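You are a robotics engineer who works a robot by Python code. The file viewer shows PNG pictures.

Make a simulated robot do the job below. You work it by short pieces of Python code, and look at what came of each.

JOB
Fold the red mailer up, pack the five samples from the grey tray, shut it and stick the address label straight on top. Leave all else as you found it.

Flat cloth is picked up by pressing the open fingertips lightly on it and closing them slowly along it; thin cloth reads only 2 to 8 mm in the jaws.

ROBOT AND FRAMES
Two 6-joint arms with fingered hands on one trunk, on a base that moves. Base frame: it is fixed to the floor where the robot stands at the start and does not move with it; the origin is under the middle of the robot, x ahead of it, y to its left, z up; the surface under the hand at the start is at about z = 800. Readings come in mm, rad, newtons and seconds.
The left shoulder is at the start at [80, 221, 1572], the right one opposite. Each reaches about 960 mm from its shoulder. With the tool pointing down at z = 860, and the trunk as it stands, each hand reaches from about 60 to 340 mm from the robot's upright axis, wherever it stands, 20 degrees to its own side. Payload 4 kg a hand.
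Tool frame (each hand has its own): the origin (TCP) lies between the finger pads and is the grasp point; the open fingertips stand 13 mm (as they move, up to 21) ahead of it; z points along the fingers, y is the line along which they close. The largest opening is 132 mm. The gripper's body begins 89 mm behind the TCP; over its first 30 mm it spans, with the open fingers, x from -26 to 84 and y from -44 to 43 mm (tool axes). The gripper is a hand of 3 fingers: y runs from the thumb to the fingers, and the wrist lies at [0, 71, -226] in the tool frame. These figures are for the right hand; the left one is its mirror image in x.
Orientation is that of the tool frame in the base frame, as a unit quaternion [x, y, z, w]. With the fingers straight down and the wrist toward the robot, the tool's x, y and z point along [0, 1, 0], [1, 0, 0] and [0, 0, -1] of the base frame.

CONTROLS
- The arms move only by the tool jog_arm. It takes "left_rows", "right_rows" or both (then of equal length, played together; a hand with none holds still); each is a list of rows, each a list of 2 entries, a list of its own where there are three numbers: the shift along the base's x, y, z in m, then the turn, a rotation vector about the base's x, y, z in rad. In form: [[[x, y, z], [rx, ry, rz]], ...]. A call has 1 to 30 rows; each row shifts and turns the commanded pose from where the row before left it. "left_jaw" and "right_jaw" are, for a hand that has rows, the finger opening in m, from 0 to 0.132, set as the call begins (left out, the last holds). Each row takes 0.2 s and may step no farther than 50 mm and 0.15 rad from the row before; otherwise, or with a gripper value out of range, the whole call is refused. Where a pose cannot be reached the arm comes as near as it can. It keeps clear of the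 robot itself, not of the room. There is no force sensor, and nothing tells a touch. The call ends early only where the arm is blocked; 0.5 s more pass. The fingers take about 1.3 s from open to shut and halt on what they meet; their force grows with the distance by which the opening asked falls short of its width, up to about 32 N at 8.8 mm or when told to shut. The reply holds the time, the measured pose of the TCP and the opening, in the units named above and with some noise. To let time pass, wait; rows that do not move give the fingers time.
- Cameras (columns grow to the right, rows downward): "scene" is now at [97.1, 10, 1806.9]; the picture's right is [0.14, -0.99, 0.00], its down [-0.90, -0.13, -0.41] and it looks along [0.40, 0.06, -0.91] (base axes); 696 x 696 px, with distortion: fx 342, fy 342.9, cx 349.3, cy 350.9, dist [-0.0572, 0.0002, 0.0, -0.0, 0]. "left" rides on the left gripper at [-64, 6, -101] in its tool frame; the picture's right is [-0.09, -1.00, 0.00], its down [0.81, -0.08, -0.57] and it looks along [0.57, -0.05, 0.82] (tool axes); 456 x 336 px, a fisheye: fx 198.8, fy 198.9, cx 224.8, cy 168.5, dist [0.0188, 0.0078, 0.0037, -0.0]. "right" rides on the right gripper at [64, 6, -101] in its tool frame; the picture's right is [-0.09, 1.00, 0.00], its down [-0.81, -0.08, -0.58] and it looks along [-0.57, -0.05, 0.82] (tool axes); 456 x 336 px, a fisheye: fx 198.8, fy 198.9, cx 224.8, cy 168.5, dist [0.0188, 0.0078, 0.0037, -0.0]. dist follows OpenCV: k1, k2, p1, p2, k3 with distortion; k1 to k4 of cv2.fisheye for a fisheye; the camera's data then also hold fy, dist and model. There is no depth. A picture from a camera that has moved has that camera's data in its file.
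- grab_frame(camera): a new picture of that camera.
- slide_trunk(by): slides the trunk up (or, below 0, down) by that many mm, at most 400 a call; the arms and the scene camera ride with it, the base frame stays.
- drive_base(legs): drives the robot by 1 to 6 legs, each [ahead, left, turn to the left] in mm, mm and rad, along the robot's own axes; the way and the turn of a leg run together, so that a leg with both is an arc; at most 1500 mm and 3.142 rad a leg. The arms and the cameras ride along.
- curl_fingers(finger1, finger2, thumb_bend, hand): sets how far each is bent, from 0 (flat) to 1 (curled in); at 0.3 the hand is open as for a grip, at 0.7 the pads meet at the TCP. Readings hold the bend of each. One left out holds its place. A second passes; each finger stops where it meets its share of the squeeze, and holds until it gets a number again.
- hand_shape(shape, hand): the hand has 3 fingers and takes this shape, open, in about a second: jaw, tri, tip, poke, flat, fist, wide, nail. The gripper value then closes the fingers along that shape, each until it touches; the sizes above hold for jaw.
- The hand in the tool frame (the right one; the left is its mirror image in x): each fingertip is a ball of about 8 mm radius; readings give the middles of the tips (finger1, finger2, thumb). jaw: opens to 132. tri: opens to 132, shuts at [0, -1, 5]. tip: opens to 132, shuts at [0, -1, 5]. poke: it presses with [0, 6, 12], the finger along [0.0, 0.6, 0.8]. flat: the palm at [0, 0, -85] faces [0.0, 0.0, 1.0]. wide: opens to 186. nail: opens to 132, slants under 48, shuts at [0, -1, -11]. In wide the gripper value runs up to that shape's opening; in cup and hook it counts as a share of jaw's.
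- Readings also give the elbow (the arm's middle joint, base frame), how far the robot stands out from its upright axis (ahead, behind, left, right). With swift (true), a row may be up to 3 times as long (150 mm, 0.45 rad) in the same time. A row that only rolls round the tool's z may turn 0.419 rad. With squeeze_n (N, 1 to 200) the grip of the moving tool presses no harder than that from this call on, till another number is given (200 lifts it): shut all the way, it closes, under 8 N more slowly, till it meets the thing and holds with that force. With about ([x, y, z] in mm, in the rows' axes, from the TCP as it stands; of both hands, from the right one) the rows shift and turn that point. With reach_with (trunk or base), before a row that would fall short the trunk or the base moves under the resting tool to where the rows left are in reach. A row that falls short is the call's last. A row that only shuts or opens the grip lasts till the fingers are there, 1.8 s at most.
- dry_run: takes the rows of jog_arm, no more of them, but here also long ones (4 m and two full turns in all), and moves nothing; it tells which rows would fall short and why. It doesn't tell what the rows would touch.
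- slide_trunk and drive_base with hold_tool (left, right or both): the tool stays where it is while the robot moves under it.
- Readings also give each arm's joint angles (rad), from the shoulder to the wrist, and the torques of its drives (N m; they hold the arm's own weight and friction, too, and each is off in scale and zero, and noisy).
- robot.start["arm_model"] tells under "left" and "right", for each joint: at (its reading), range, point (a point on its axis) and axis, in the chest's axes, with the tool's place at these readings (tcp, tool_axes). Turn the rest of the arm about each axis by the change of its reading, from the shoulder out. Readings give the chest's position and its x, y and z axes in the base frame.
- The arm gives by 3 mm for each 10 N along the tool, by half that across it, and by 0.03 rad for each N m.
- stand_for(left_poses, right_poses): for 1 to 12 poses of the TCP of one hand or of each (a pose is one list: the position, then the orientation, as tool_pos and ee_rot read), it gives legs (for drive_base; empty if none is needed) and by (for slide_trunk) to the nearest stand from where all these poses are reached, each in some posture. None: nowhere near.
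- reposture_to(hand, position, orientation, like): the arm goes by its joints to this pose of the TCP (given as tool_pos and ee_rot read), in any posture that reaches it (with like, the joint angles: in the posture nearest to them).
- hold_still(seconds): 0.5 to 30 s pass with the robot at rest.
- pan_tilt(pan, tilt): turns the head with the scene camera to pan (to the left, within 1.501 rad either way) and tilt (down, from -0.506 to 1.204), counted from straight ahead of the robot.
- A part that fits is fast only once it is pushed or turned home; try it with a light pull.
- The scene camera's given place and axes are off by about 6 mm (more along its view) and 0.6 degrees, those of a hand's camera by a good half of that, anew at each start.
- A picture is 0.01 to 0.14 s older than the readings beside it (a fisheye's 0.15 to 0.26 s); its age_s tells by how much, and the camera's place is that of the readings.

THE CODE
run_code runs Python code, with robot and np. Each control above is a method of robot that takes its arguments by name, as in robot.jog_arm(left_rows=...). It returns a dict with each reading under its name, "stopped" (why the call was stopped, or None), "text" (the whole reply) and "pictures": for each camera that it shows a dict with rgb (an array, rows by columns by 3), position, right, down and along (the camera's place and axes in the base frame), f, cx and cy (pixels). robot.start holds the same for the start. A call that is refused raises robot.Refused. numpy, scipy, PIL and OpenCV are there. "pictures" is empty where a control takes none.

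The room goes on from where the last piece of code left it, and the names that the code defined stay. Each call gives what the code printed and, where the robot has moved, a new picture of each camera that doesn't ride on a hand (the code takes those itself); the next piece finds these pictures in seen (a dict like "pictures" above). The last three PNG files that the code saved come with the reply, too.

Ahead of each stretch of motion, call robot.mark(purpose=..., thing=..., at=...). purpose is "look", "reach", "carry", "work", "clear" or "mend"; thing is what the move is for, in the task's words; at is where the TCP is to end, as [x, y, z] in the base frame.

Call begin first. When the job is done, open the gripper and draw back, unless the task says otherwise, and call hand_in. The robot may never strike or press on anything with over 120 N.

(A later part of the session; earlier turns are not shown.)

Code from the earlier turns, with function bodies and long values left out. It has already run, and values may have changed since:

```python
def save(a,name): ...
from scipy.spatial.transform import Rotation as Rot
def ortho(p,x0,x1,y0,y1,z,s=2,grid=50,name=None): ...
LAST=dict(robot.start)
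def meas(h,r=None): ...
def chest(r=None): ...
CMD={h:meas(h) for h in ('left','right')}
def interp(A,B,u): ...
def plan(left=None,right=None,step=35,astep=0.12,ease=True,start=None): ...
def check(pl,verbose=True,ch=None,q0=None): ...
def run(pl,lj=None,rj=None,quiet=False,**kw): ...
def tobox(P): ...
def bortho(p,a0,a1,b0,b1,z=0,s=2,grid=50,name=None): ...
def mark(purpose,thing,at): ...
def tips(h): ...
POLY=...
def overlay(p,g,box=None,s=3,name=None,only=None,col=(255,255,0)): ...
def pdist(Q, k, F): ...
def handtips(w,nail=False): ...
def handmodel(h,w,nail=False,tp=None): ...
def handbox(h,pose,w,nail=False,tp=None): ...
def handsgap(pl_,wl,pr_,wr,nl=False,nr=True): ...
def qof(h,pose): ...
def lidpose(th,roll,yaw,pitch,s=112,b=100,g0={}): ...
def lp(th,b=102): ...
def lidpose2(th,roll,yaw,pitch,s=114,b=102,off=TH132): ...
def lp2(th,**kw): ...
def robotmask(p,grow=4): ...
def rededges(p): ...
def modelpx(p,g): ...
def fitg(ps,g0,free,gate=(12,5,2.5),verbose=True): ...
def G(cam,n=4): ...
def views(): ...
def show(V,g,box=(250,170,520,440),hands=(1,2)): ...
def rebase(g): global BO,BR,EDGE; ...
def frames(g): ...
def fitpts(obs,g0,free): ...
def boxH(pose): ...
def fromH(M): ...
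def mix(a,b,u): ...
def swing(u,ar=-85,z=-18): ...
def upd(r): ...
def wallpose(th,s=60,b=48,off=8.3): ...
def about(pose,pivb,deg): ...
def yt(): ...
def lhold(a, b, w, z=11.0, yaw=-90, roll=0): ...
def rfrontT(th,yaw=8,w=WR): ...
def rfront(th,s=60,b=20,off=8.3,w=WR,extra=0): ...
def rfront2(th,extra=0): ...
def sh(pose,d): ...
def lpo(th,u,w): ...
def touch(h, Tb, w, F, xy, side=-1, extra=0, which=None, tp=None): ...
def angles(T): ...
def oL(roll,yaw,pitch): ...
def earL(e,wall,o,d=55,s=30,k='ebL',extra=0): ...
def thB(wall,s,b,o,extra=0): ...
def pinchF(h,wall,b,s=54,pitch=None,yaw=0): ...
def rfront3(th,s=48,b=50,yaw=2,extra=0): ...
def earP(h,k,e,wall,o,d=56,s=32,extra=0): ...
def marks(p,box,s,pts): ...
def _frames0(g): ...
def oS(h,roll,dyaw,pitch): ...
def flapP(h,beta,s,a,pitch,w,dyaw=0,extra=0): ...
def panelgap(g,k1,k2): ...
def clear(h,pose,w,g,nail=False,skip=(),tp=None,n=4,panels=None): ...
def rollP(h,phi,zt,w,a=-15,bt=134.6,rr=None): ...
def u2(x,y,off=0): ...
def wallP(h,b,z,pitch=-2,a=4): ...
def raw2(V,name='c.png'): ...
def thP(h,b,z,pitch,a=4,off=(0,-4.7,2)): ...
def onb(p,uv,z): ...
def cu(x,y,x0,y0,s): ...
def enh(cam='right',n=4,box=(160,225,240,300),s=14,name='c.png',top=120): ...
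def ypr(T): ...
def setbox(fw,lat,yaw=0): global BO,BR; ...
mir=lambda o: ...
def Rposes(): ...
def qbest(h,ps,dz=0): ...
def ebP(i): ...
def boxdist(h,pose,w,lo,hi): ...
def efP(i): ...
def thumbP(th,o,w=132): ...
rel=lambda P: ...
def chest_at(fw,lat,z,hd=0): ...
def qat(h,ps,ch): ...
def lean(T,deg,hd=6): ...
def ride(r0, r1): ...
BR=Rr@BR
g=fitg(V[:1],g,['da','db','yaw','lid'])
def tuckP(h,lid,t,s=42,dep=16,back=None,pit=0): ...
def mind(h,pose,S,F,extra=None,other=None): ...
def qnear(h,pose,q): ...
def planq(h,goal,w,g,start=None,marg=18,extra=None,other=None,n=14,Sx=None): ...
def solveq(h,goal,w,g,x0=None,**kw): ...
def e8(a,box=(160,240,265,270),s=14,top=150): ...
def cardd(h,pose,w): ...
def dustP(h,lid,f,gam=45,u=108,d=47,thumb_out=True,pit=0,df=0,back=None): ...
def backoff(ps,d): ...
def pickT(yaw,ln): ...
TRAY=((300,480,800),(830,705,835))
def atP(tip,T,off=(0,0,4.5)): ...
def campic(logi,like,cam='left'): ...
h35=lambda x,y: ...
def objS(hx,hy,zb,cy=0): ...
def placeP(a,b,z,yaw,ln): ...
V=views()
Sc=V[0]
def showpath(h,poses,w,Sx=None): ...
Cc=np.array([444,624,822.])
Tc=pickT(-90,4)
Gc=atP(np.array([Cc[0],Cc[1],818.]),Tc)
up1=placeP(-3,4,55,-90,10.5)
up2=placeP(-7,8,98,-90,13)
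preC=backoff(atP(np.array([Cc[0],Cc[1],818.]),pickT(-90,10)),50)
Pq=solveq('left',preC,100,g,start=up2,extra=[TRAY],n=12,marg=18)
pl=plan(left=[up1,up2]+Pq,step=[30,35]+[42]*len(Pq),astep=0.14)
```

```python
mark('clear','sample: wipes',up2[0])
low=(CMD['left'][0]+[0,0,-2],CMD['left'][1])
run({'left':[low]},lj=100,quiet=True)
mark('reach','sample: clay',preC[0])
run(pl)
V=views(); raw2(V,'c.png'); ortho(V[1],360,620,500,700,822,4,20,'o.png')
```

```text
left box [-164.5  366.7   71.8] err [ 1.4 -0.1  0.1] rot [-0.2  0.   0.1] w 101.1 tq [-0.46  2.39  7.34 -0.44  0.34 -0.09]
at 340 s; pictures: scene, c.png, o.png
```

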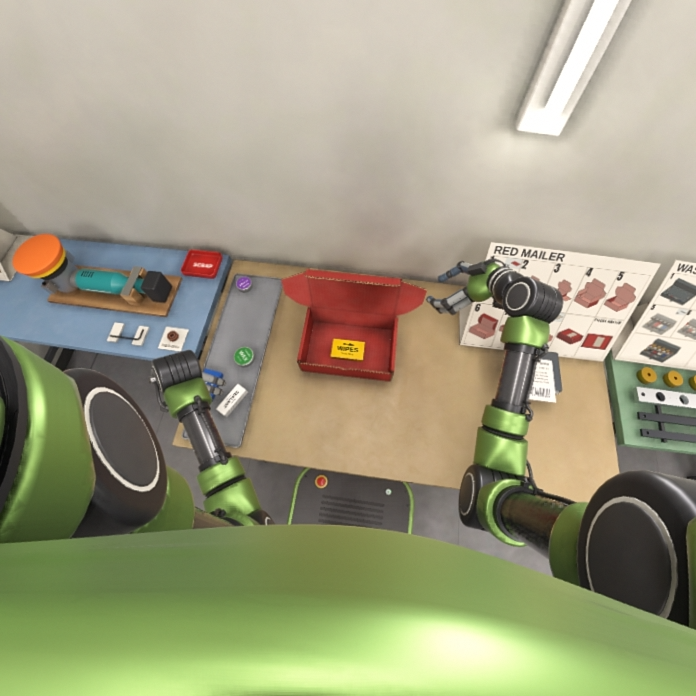

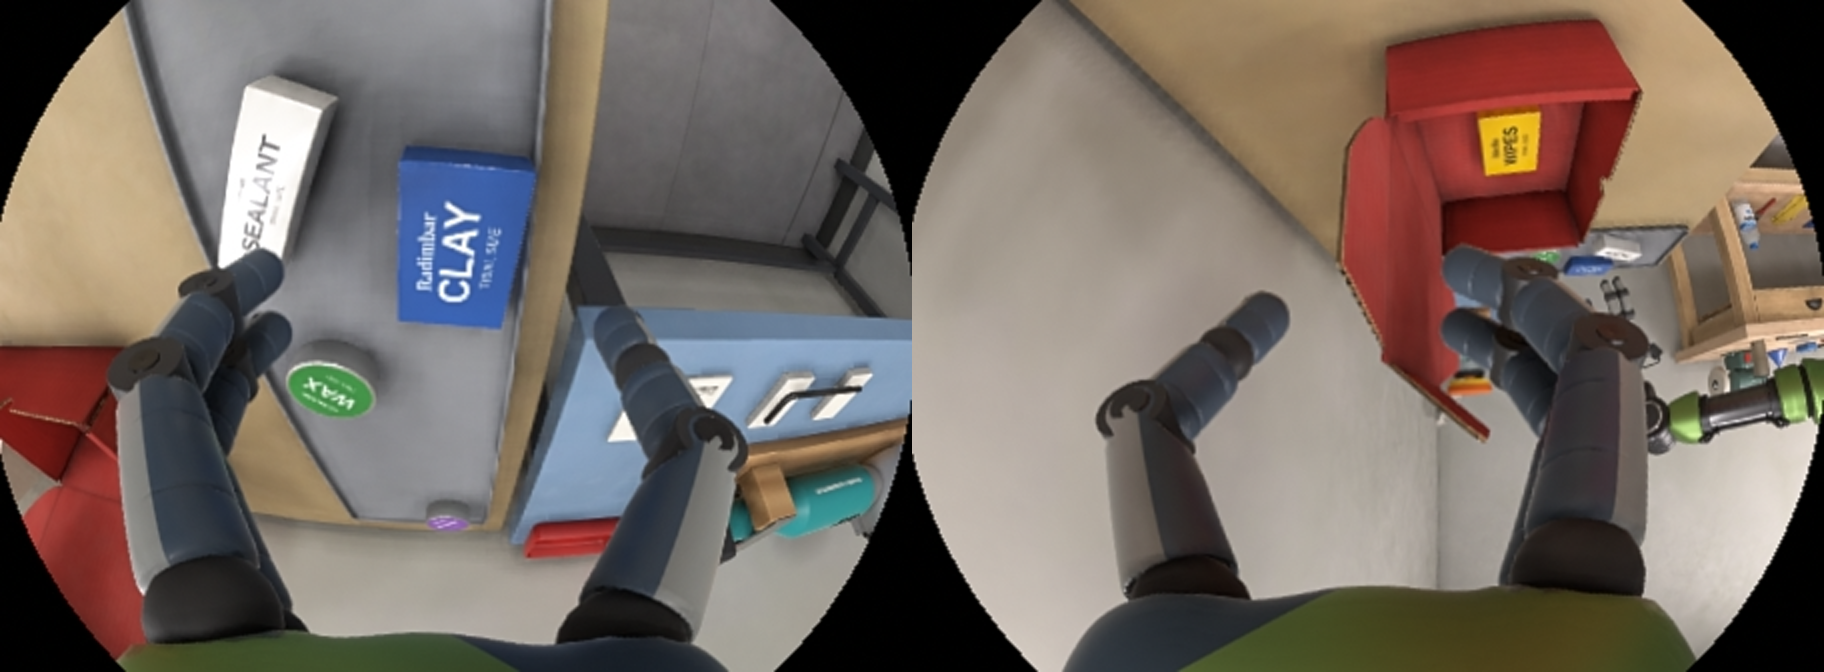

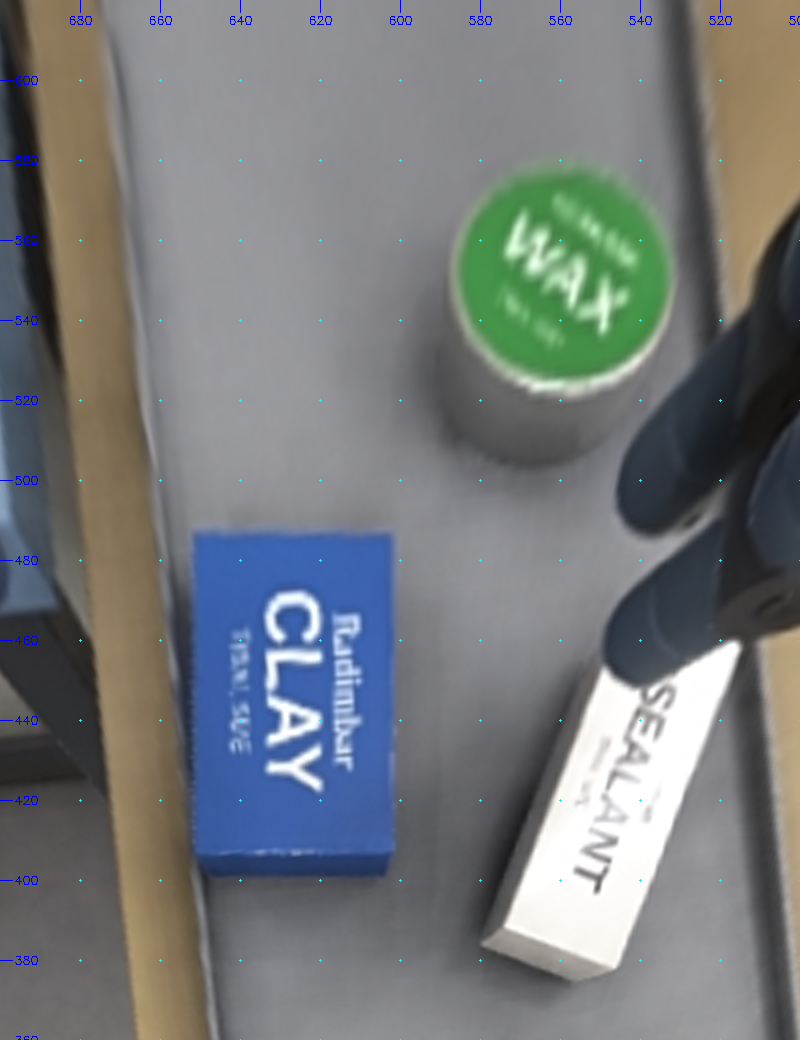

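```python
Tc=pickT(-90,10)
W=[atP([451,625.5,836],Tc),atP([452,625.5,821],Tc),atP([452,613,819.5],Tc),atP([452,611.5,816],Tc)]
pl=plan(left=W,step=[25,10,9,5])
print([p[0].round(1) for p in pl['left']]); check(pl)
mark('reach','sample: clay',W[-1][0])
run(pl,lj=60)
V=views(); raw2(V,'c.png'); ortho(V[1],360,620,500,700,822,4,20,'o.png'); print(LAST['left_fingertips'])
```

```text
[array([439.3, 624.5, 862.3]), array([448.7, 625.4, 843.4]), array([450.7, 625.5, 833.3]), array([451.2, 625. , 825.4]), array([451.2, 617.5, 824.5]), array([451.2, 612.3, 822.4]), array([451.2, 611.5, 820.4])]
left 7 rows; q end [ 0.57 -0.35  1.87 -0.52 -1.   -2.02] min [ 0.57 -0.36  1.87 -0.52 -1.07 -2.16] max [ 0.64 -0.33  2.   -0.45 -1.   -2.02] maxdq 0.07  
left box [-149.7  354.5   22.7] err [1.3 2.3 2.3] rot [ 0.3 -0.4  0.1] w 61.7 tq [-0.93  0.79  4.54  0.02 -0.07 -0.13]
[[-12.3, 38.4, 4.7], [12.4, 37.1, 5.2], [0.3, -41.5, 3.5]]
at 342 s; pictures: scene, c.png, o.png
```

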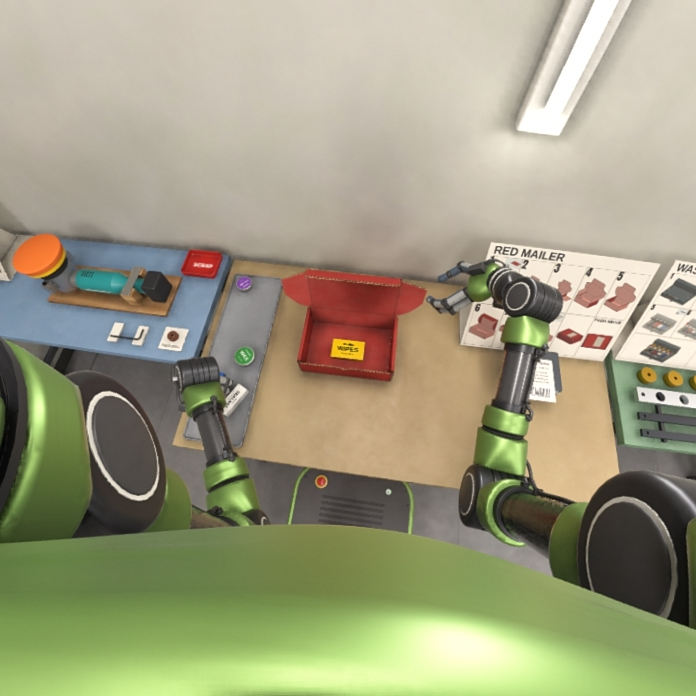

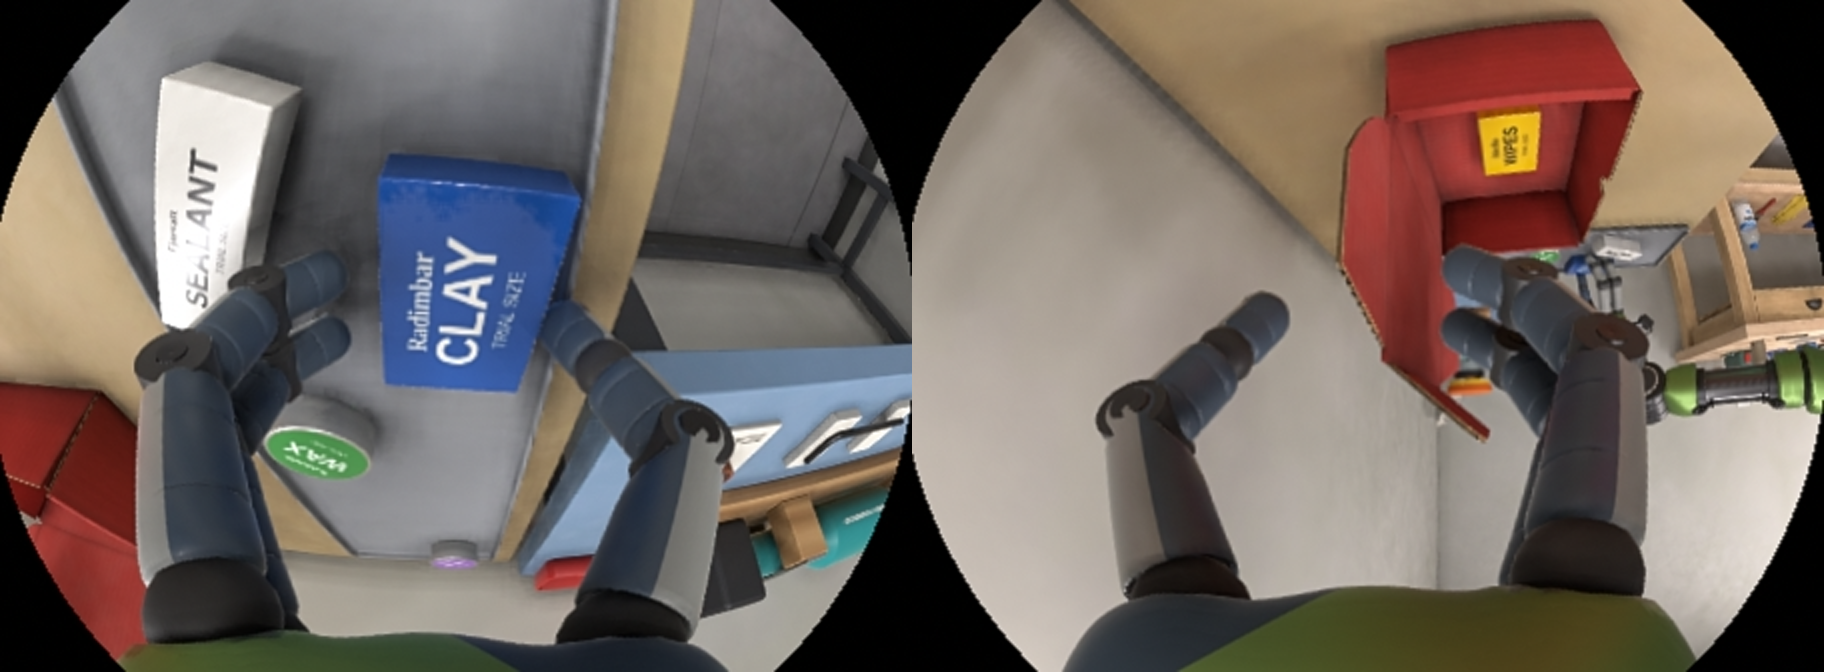

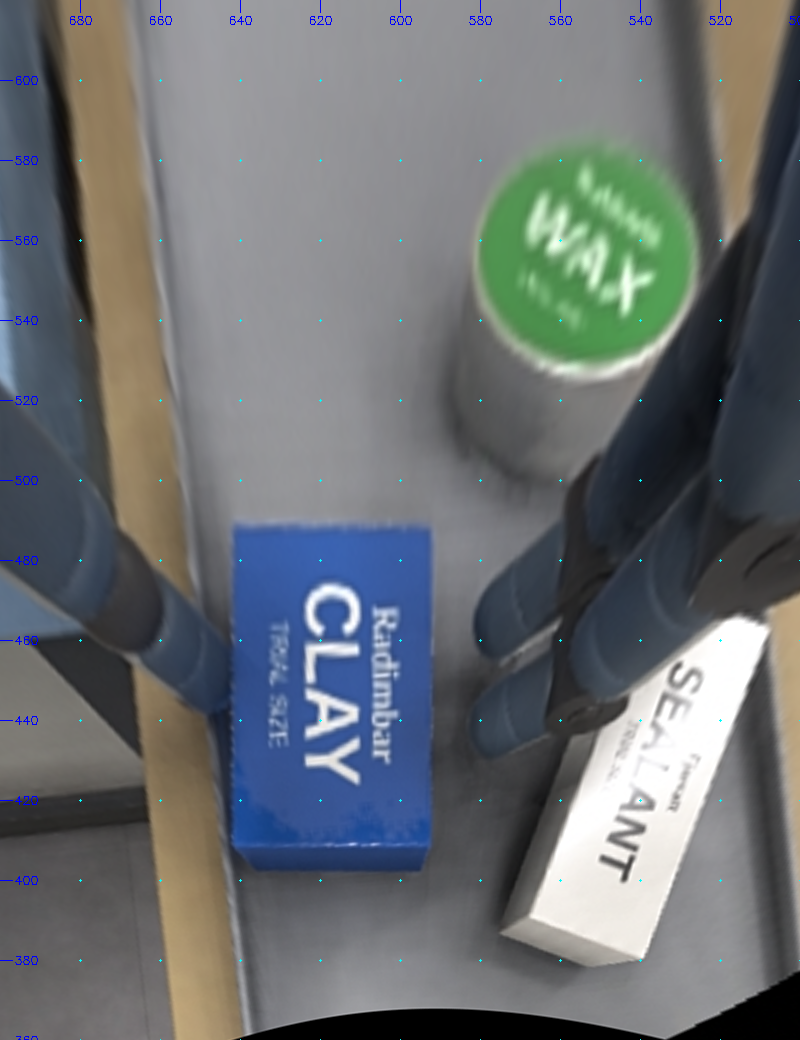

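```python
Gc=(CMD['left'][0]+[0,5.5,1.0],CMD['left'][1])
run({'left':[Gc]},lj=38,squeeze_n=12)
V=views(); raw2(V,'c.png'); ortho(V[1],360,620,500,700,822,4,20,'o.png'); print(LAST['left_fingertips'], meas('left')[0])
```

```text
left box [-150.9  358.2   23.8] err [-0.5  0.6  2.4] rot [ 0.2 -0.4  0.1] w 48.6 tq [ 0.08  1.28  5.79 -0.2  -0.18 -0.19]
[[-11.8, 29.9, 5.2], [12.1, 30.2, 4.2], [-0.1, -33.1, 2.7]] [450.6 617.5 823.8]
at 343 s; pictures: scene, c.png, o.png
```

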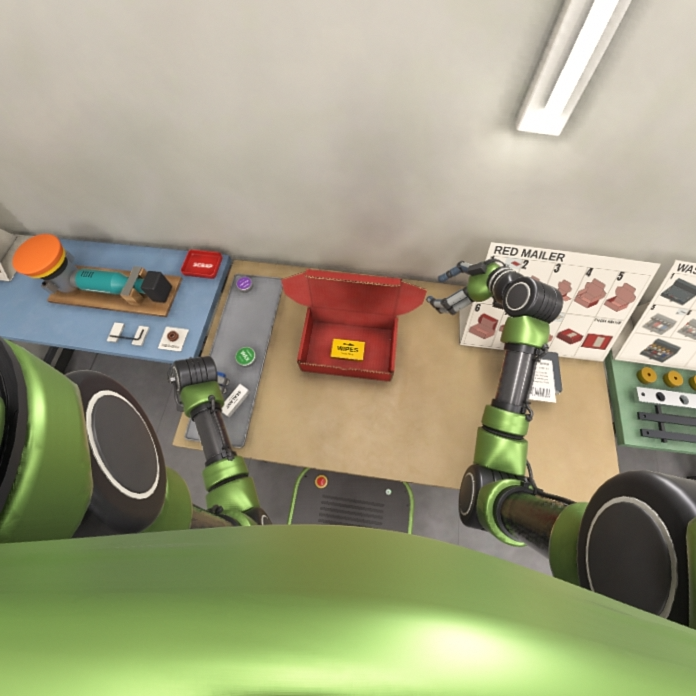

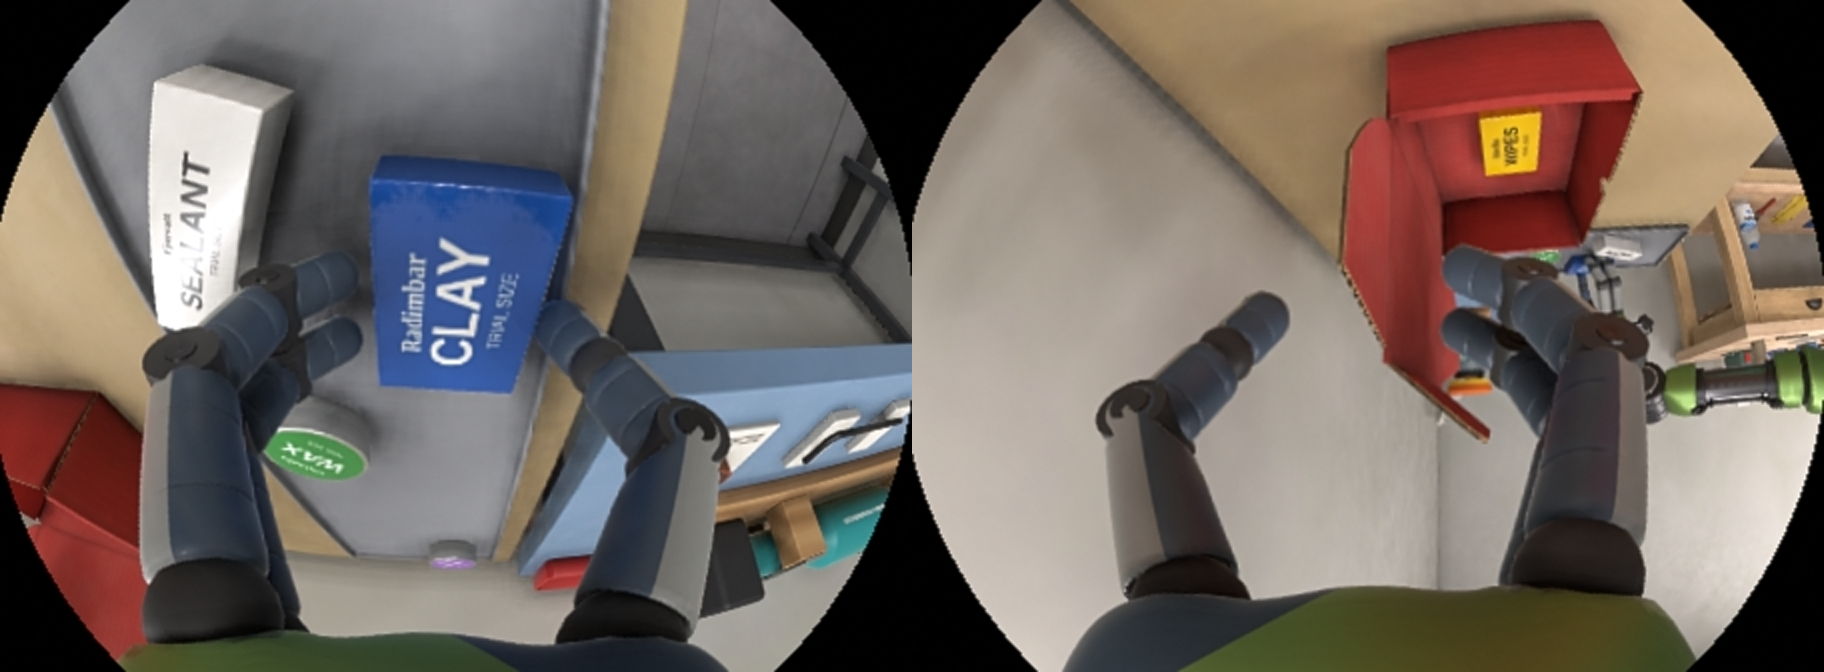

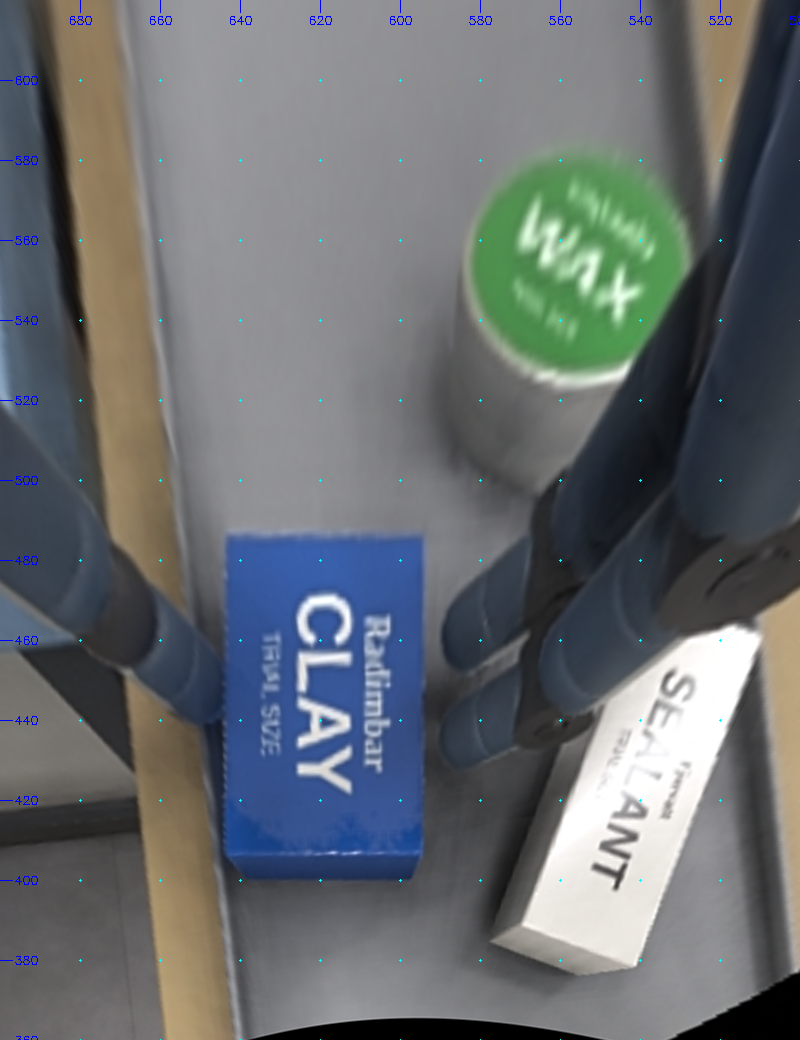

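```python
V=views(); raw2(V,'c.png'); ortho(V[1],360,620,500,700,822,4,20,'o.png'); print(LAST['left_fingertips'], meas('left')[0], LAST['left_gripper_width'])
r=robot.grab_frame(camera='left'); print(r['text'][:900])
```

```text
[[-11.8, 29.9, 5.2], [12.1, 30.2, 4.2], [-0.1, -33.1, 2.7]] [450.6 617.5 823.8] 48.6
taken
at 343 s; pictures: c.png, o.png
```

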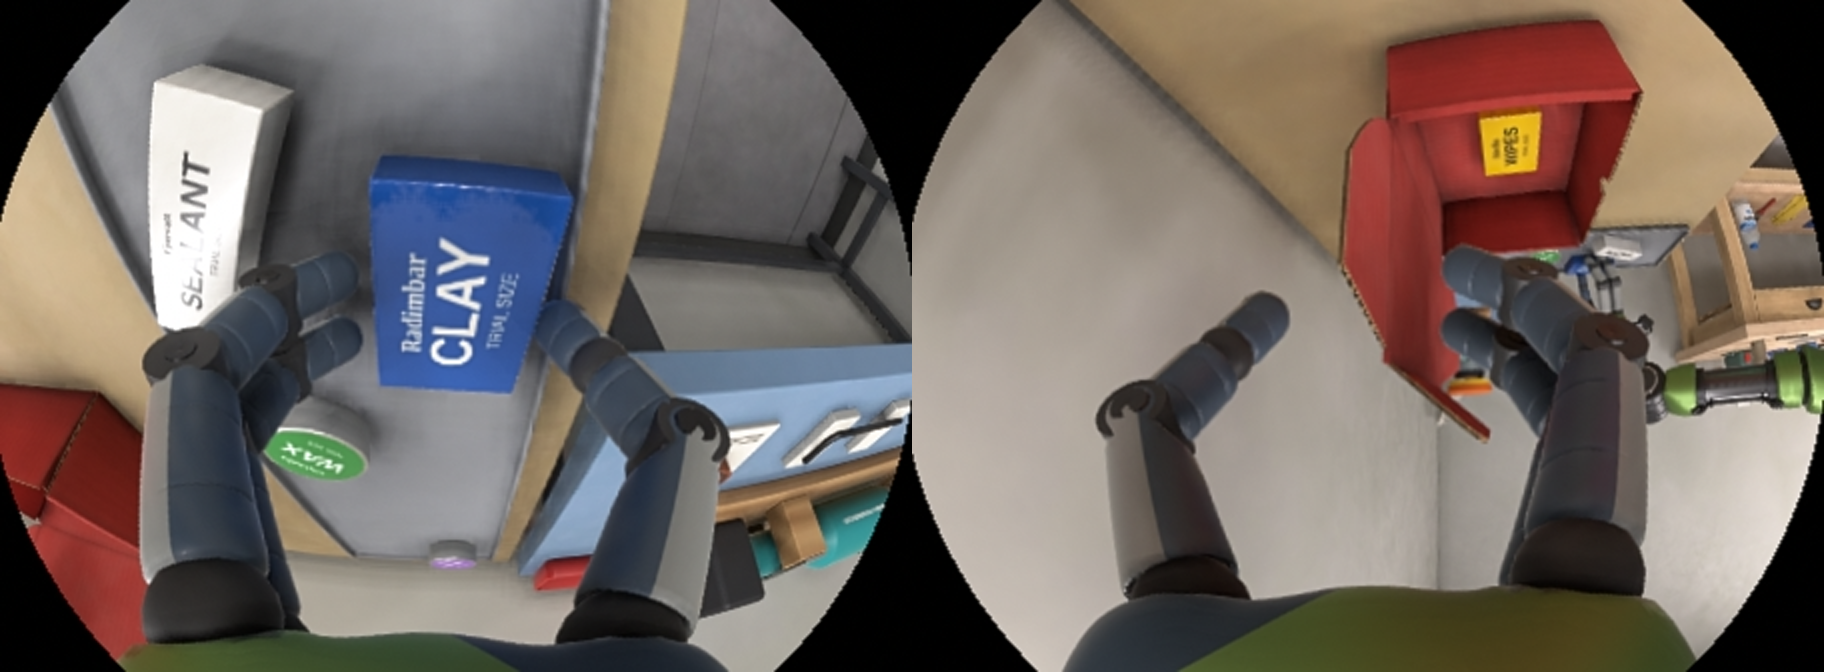

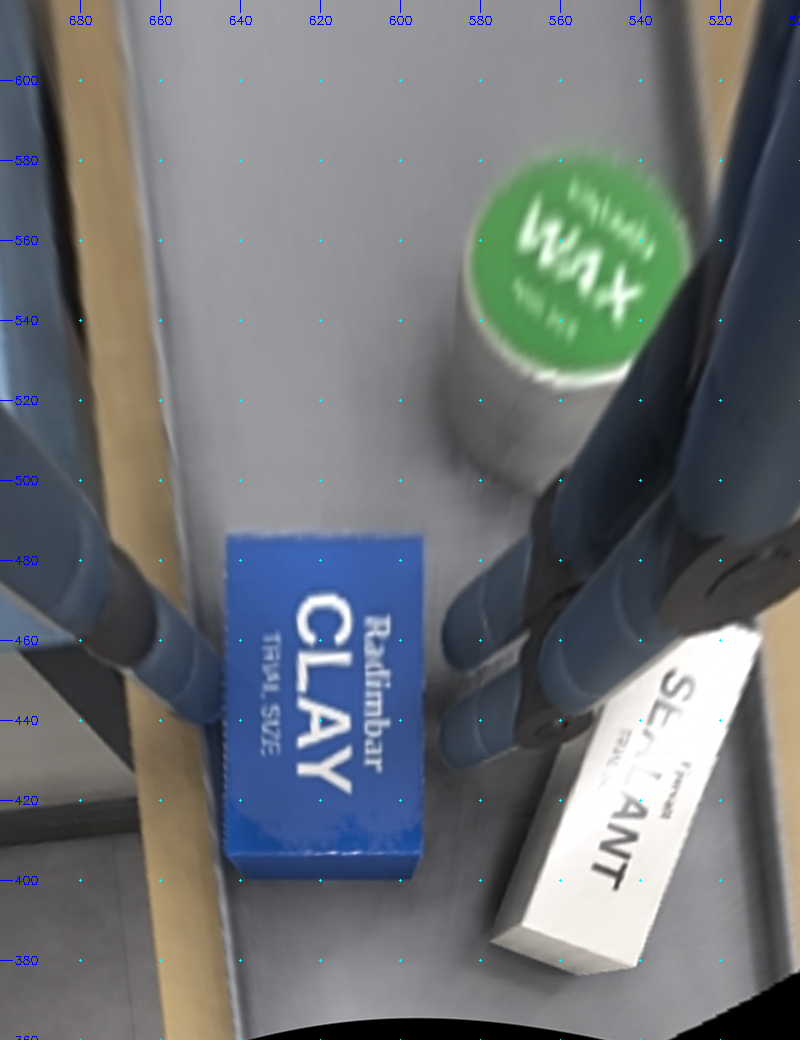

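```python
upd(robot.hold_still(seconds=0.5))
V=views(); raw2(V,'c.png'); ortho(V[1],360,620,500,700,822,4,20,'o.png'); print(LAST['left_fingertips'], meas('left')[0], LAST['left_gripper_width'])
```

```text
[[-11.8, 29.9, 5.2], [11.8, 28.2, 5.0], [-0.1, -33.1, 2.7]] [450.6 617.7 823.8] 47.4
at 343 s; pictures: scene, c.png, o.png
```

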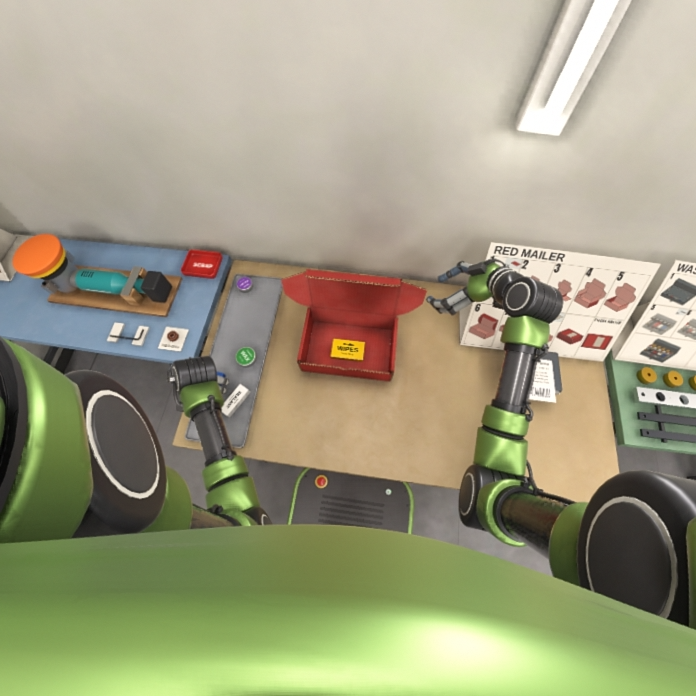

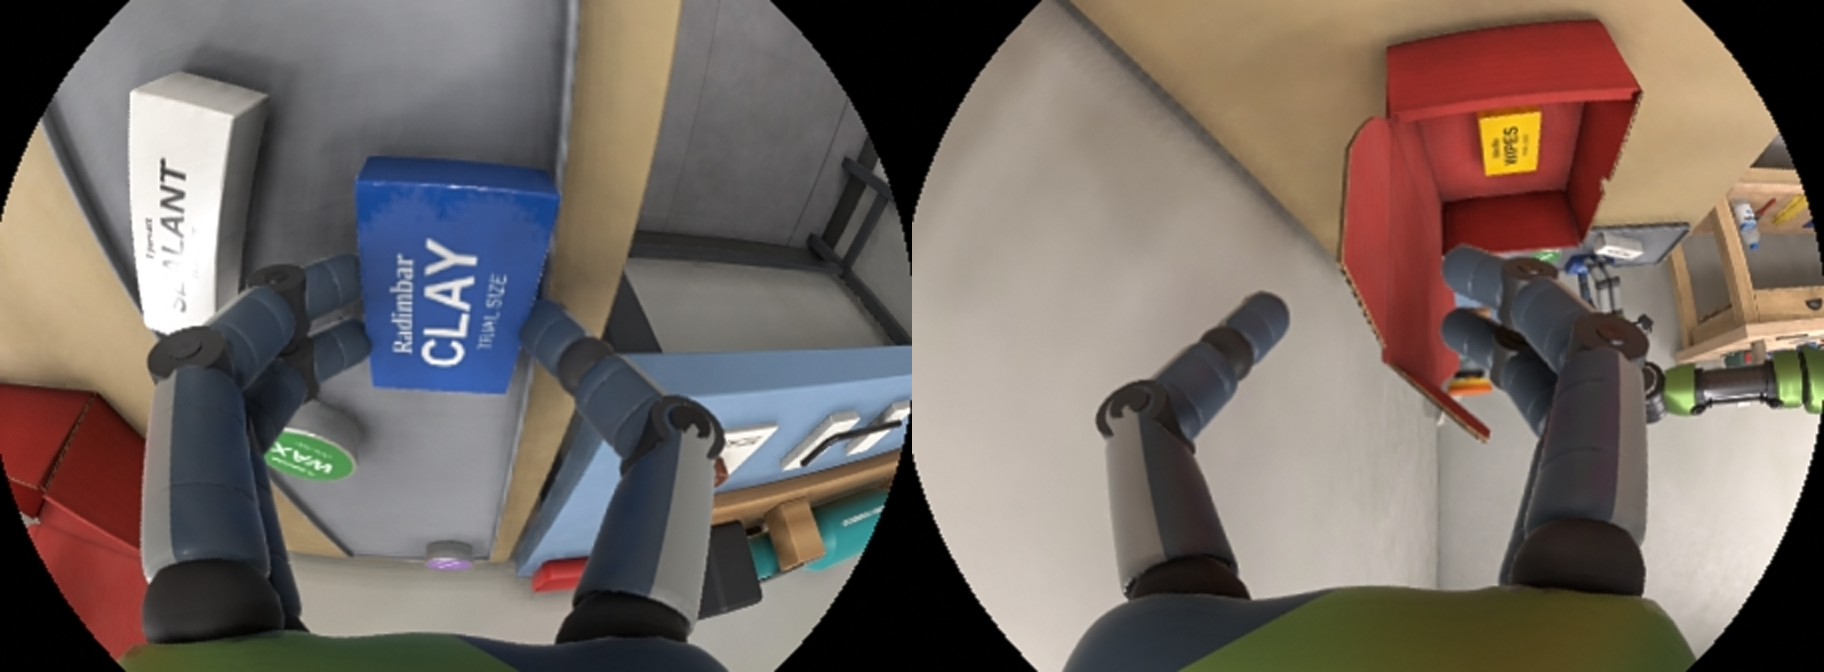

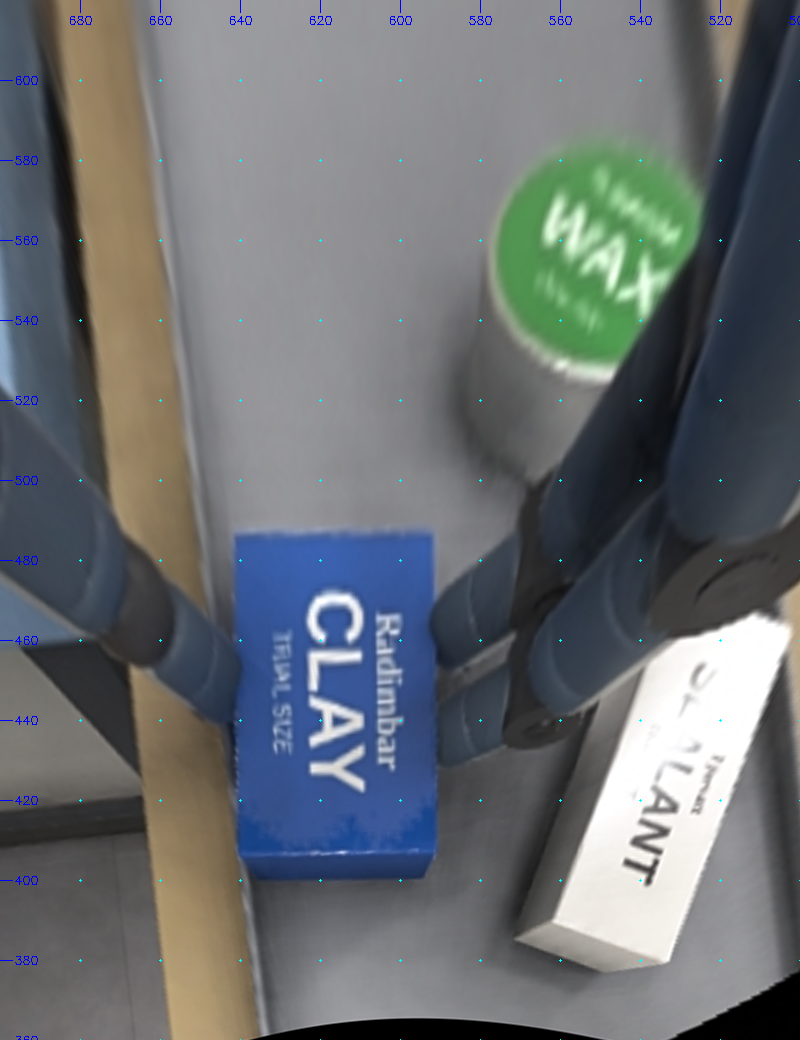

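```python
for z in (15,18,21):
    print(z,[onb(V[2],u2(x,y,912),z).round(1) for x,y in ((1478,113),(1541,111),(1539,171),(1485,176))])
a=bortho(V[0],-100,100,-140,140,18,3); b=bortho(V[2],-100,100,-140,140,18,3); save(np.hstack([a,b]),'o.png')
```

```text
15 [array([ 21.5, -40.5,  15. ]), array([-34.9, -33.6,  15. ]), array([-37.8,  62.9,  15. ]), array([22.3, 61.3, 15. ])]
18 [array([ 21.7, -43.7,  18. ]), array([-34. , -36.9,  18. ]), array([-36.9,  58.4,  18. ]), array([22.4, 56.8, 18. ])]
21 [array([ 21.9, -47. ,  21. ]), array([-33.2, -40.3,  21. ]), array([-36. ,  53.9,  21. ]), array([22.6, 52.3, 21. ])]
at 343 s; pictures: o.png
```

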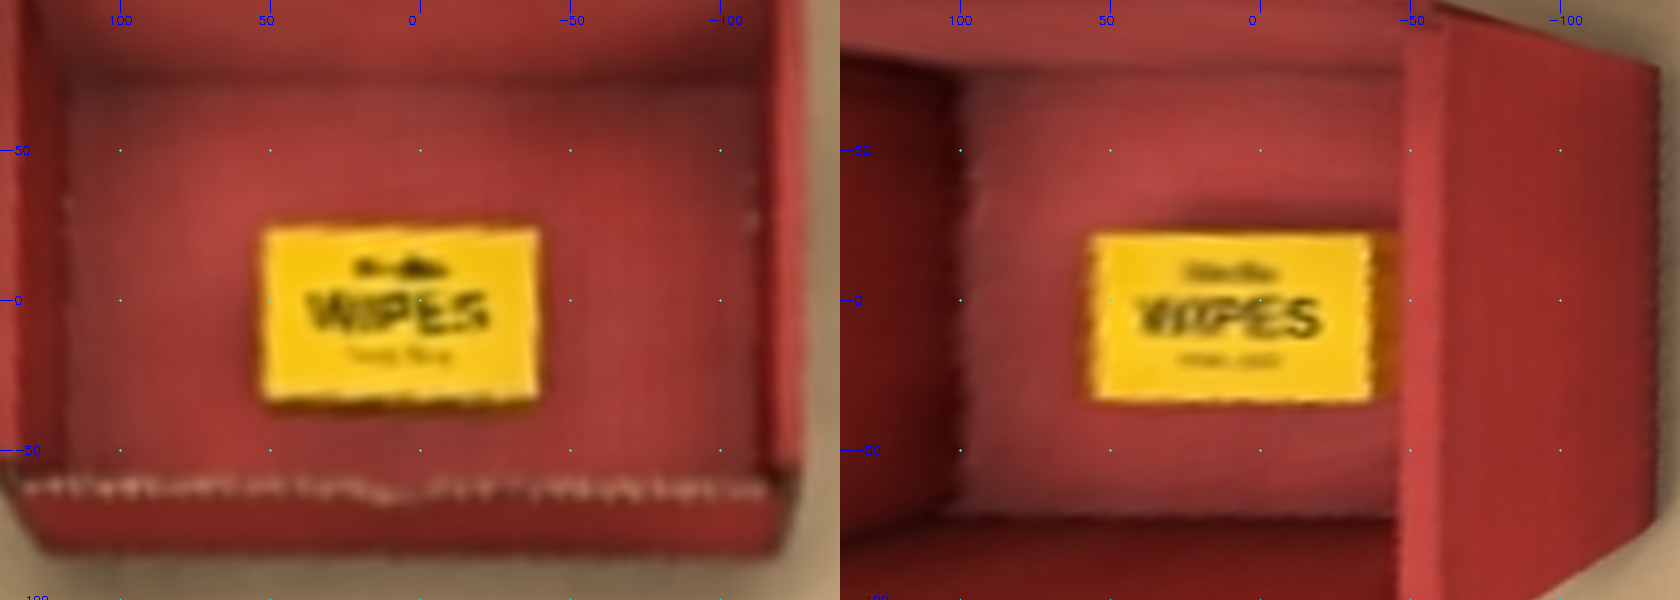

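```python
G0=CMD['left']
c1=(G0[0]+[0,0,12],G0[1]); c2=(G0[0]+[-2,0,34],G0[1])
mark('carry','sample: clay',placeP(1,24,35,-90,10)[0])
run(plan(left=[c1,c2],step=[10,22]))
V=views(); raw2(V,'c.png'); print(LAST['left_fingertips'], meas('left')[0], LAST['left_gripper_width'])
top=placeP(-4,26,108,-90,13); mid=placeP(-1,24,62,-90,11); fin=placeP(1,24,35,-90,10)
Sx=objS(42,25,22)
Pq=solveq('left',top,50,g,start=c2,extra=[TRAY],n=12,marg=18,Sx=Sx)
pl=plan(left=Pq+[mid,fin],step=[36]*len(Pq)+[26,13],astep=0.13)
showpath('left',pl['left'],50); check(pl)
```

```text
left box [-151.7  357.3   57.2] err [ 0.6 -0.6  1.8] rot [-0.  -0.1 -0. ] w 47.0 tq [-0.42  3.87  7.63 -0.48  0.25  0.  ]
[[-11.8, 29.9, 5.2], [12.3, 30.0, 4.8], [-0.1, -33.1, 2.7]] [449.9 616.5 857.2] 47.0
[435. 625. 859.] [-165.  368.   59.] z [ 0.15  0.01 -0.99] y [-0.08 -1.   -0.02] [('table/f1tip', 44.2), ('outL/f2mid', 190.7)]
[407. 642. 867.] [-191.  388.   67.] z [ 0.11  0.08 -0.99] y [ 0.03 -1.   -0.07] [('table/f1tip', 50.6), ('outL/f2mid', 215.7)]
[388. 655. 876.] [-208.  404.   76.] z [ 0.07  0.15 -0.99] y [ 0.13 -0.98 -0.14] [('table/f1tip', 57.6), ('outL/f2mid', 233.3)]
[396. 663. 885.] [-199.  411.   85.] z [ 0.04  0.24 -0.97] y [ 0.2  -0.95 -0.23] [('table/f1tip', 64.1), ('outL/wrist', 231.5)]
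[430. 657. 888.] [-166.  400.   88.] z [ 0.06  0.29 -0.96] y [ 0.2  -0.94 -0.27] [('table/f1tip', 65.5), ('tuck/wrist', 206.2)]
[462. 644. 889.] [-136.  383.   89.] z [ 0.1   0.31 -0.95] y [ 0.18 -0.94 -0.29] [('table/f1tip', 65.3), ('tuck/wrist', 175.9)]
[493. 627. 889.] [-108.  362.   89.] z [ 0.13  0.32 -0.94] y [ 0.15 -0.94 -0.3 ] [('table/f1tip', 65.1), ('tuck/wrist', 147.3)]
[522. 607. 889.] [-82. 339.  89.] z [ 0.16  0.32 -0.93] y [ 0.12 -0.95 -0.3 ] [('table/f1tip', 64.7), ('tuck/wrist', 120.4)]
[548. 584. 889.] [-59. 313.  89.] z [ 0.2   0.31 -0.93] y [ 0.1  -0.95 -0.3 ] [('table/f1tip', 64.6), ('tuck/wrist', 96.2)]
[572. 559. 889.] [-38. 284.  89.] z [ 0.23  0.3  -0.93] y [ 0.07 -0.95 -0.29] [('table/f1tip', 64.6), ('tuck/wrist', 75.4)]
[594. 532. 889.] [-20. 254.  89.] z [ 0.26  0.28 -0.92] y [ 0.04 -0.96 -0.28] [('stripL/f1mid', 56.9), ('outL/f1mid', 56.9)]
[611. 502. 890.] [ -7. 222.  90.] z [ 0.28  0.26 -0.92] y [ 0.01 -0.96 -0.27] [('stripL/f1mid', 31.9), ('outL/f1mid', 31.9)]
[628. 471. 890.] [  6. 189.  90.] z [ 0.3   0.24 -0.92] y [-0.02 -0.97 -0.25] [('stripL/f1mid', 11.9), ('outL/f1mid', 11.9)]
[639. 438. 891.] [ 12. 155.  91.] z [ 0.32  0.2  -0.93] y [-0.04 -0.97 -0.23] [('outL/f1tip', -9.4), ('stripL/f1tip', -9.0)]
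[649. 404. 893.] [ 18. 121.  93.] z [ 0.33  0.17 -0.93] y [-0.07 -0.98 -0.2 ] [('inL/f1tip', 18.5), ('stripL/f1tip', 18.5)]
[653. 370. 895.] [17. 86. 95.] z [ 0.32  0.13 -0.94] y [-0.08 -0.98 -0.17] [('stripL/thtip', 10.6), ('inL/thtip', 10.6)]
[653. 335. 899.] [13. 52. 99.] z [ 0.31  0.09 -0.95] y [-0.08 -0.99 -0.12] [('inL/thtip', 30.7), ('stripL/thtip', 30.7)]
[646. 312. 907.] [  2.  30. 107.] z [ 0.26  0.03 -0.97] y [-0.04 -1.   -0.04] [('tuck/palm', 41.6), ('inL/thtip', 52.2)]
[640. 307. 901.] [ -4.  25. 101.] z [ 0.22 -0.   -0.98] y [ 0. -1.  0.] [('tuck/wrist', 40.7), ('inL/thmid', 51.3)]
[642. 306. 875.] [-2. 24. 75.] z [ 0.2  -0.   -0.98] y [ 0. -1.  0.] [('tuck/wrist', 27.0), ('inL/thmid', 38.6)]
[643. 306. 858.] [-1. 24. 58.] z [ 0.19 -0.   -0.98] y [ 0. -1.  0.] [('tuck/wrist', 20.9), ('inL/thmid', 29.6)]
[644. 306. 846.] [-0. 24. 46.] z [ 0.18 -0.   -0.98] y [ 0. -1.  0.] [('tuck/wrist', 18.7), ('inL/thmid', 24.7)]
[645. 306. 839.] [ 0. 24. 39.] z [ 0.17 -0.   -0.98] y [ 0. -1.  0.] [('tuck/wrist', 18.4), ('base/f1tip', 21.9)]
left 23 rows; q end [-0.48  0.12  1.47 -0.69 -1.78 -1.08] min [-0.51 -0.37  1.47 -1.01 -1.89 -2.07] max [ 0.65  0.12  2.02 -0.53 -1.1  -1.08] maxdq 0.14
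at 345 s; pictures: scene, c.png
```

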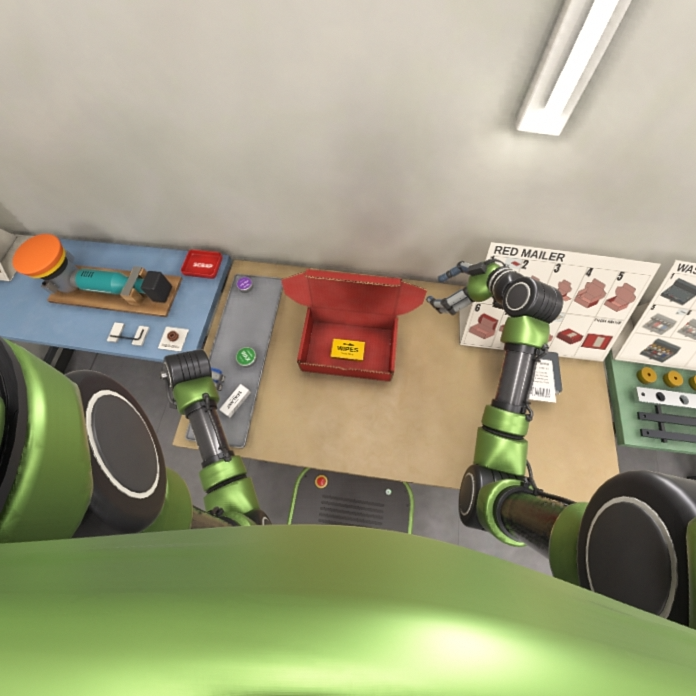

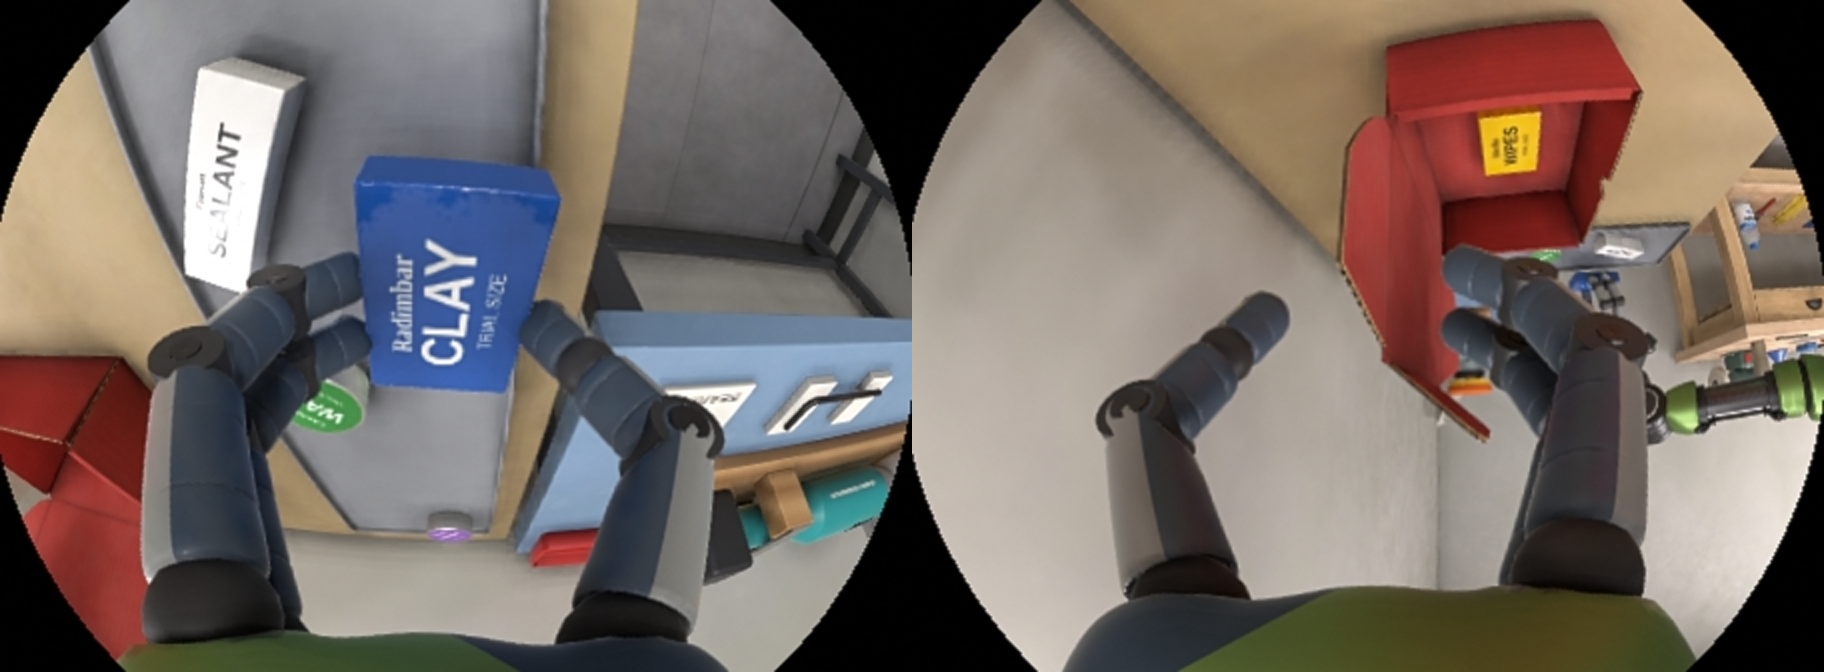

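```python
from scipy.interpolate import PchipInterpolator, CubicSpline
from scipy.spatial.transform import RotationSpline
def spline(poses,n=40):
    P=np.array([p[0] for p in poses]); d=np.r_[0,np.cumsum(np.linalg.norm(np.diff(P,axis=0),axis=1)+1e-3)]
    f=PchipInterpolator(d,P); R0=poses[0][1]
    rv=np.array([Rot.from_matrix(p[1]@R0.T).as_rotvec() for p in poses]); fr=PchipInterpolator(d,rv)
    return [(f(u),Rot.from_rotvec(fr(u)).as_matrix()@R0) for u in np.linspace(0,d[-1],n+1)[1:]]
def dense(h,poses,w,Sx=None,start=None,k=4):
    S,_=handmodel(h,w); F=frames(g); A=start or CMD[h]; o=[];oo=[]
    for Bp in poses:
        for u in np.linspace(0,1,k+1)[1:]:
            p=interp(A,Bp,u); c=clear(h,p,w,g,n=1,panels=[q for q in POLY if q!='base']); 
            c=[x for x in clear(h,p,w,g,n=12) if not x[0].startswith(('table','base'))][0]
            o.append((c[1],c[0],tobox(p[0]).round(0)))
            if Sx is not None:
                Q=tobox(Sx[:,:3]@p[1].T+p[0]); oo.append(min((float((pdist(Q,q,F)-Sx[:,3]).min()),q) for q in POLY if q!='base')+(tobox(p[0]).round(0),))
        A=Bp
    print('hand',min(o,key=lambda x:x[0]),'obj',min(oo,key=lambda x:x[0]) if oo else None)
def objG(hx,hy,zb,cx=0,cy=0): return np.array([(cx+x,cy+y,zb-4,4.) for x in np.linspace(-hx+4,hx-4,5) for y in np.linspace(-hy+4,hy-4,7)])
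Sx=objG(42,26,24,-4,-2)
Wp=[CMD['left'],placeP(-128,315,92,-94,10.5),placeP(-60,200,120,-92,11),placeP(-18,105,124,-90,12),placeP(-4,42,112,-90,12),placeP(-1,25,78,-90,11.5)]
sp=spline(Wp)
pl=plan(left=sp+[placeP(0,24,50,-90,10.5),fin],step=[38]*len(sp)+[24,12],astep=0.13)
dense('left',pl['left'],50,Sx); check(pl)
for P,T in pl['left']: print(tobox(P).round(0),end=' ')
```

```text
hand (18.4, 'tuck/wrist', array([ 0., 24., 42.])) obj (17.157779788216928, 'stripL', array([-17.,  97., 128.]))
left 15 rows; q end [-0.48  0.12  1.47 -0.69 -1.78 -1.08] min [-0.49 -0.35  1.47 -0.76 -1.91 -2.04] max [ 0.54  0.12  2.1  -0.51 -1.14 -1.08] maxdq 0.13  
[-147.  347.   69.] [-133.  323.   92.] [-117.  294.  105.] [-98. 265. 114.] [-80. 235. 120.] [-63. 204. 124.] [-47. 172. 126.] [-31. 139. 128.] [-19. 105. 128.] [-11.  71. 125.] [ -4.  38. 113.] [-2. 25. 81.] [-1. 24. 58.] [-0. 24. 45.] [ 0. 24. 39.]
at 345 s; pictures: none, as the robot has not moved
```

```python
run(pl)
V=views(); raw2(V,'c.png'); print(LAST['left_fingertips'], LAST['left_gripper_width'])
ortho(V[0],360,840,470,710,824,2.5,20,'o.png')
```

```text
left box [ 1.3 22.7 38.5] err [ 1.  -1.3 -0.9] rot [-0.1 -0.3  0.1] w 47.2 tq [ 0.04 10.45  7.54 -0.72 -0.21 -0.08]
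[[-11.8, 29.9, 5.2], [11.7, 28.8, 4.7], [-0.1, -31.0, 2.8]] 47.2
at 348 s; pictures: scene, c.png, o.png
```

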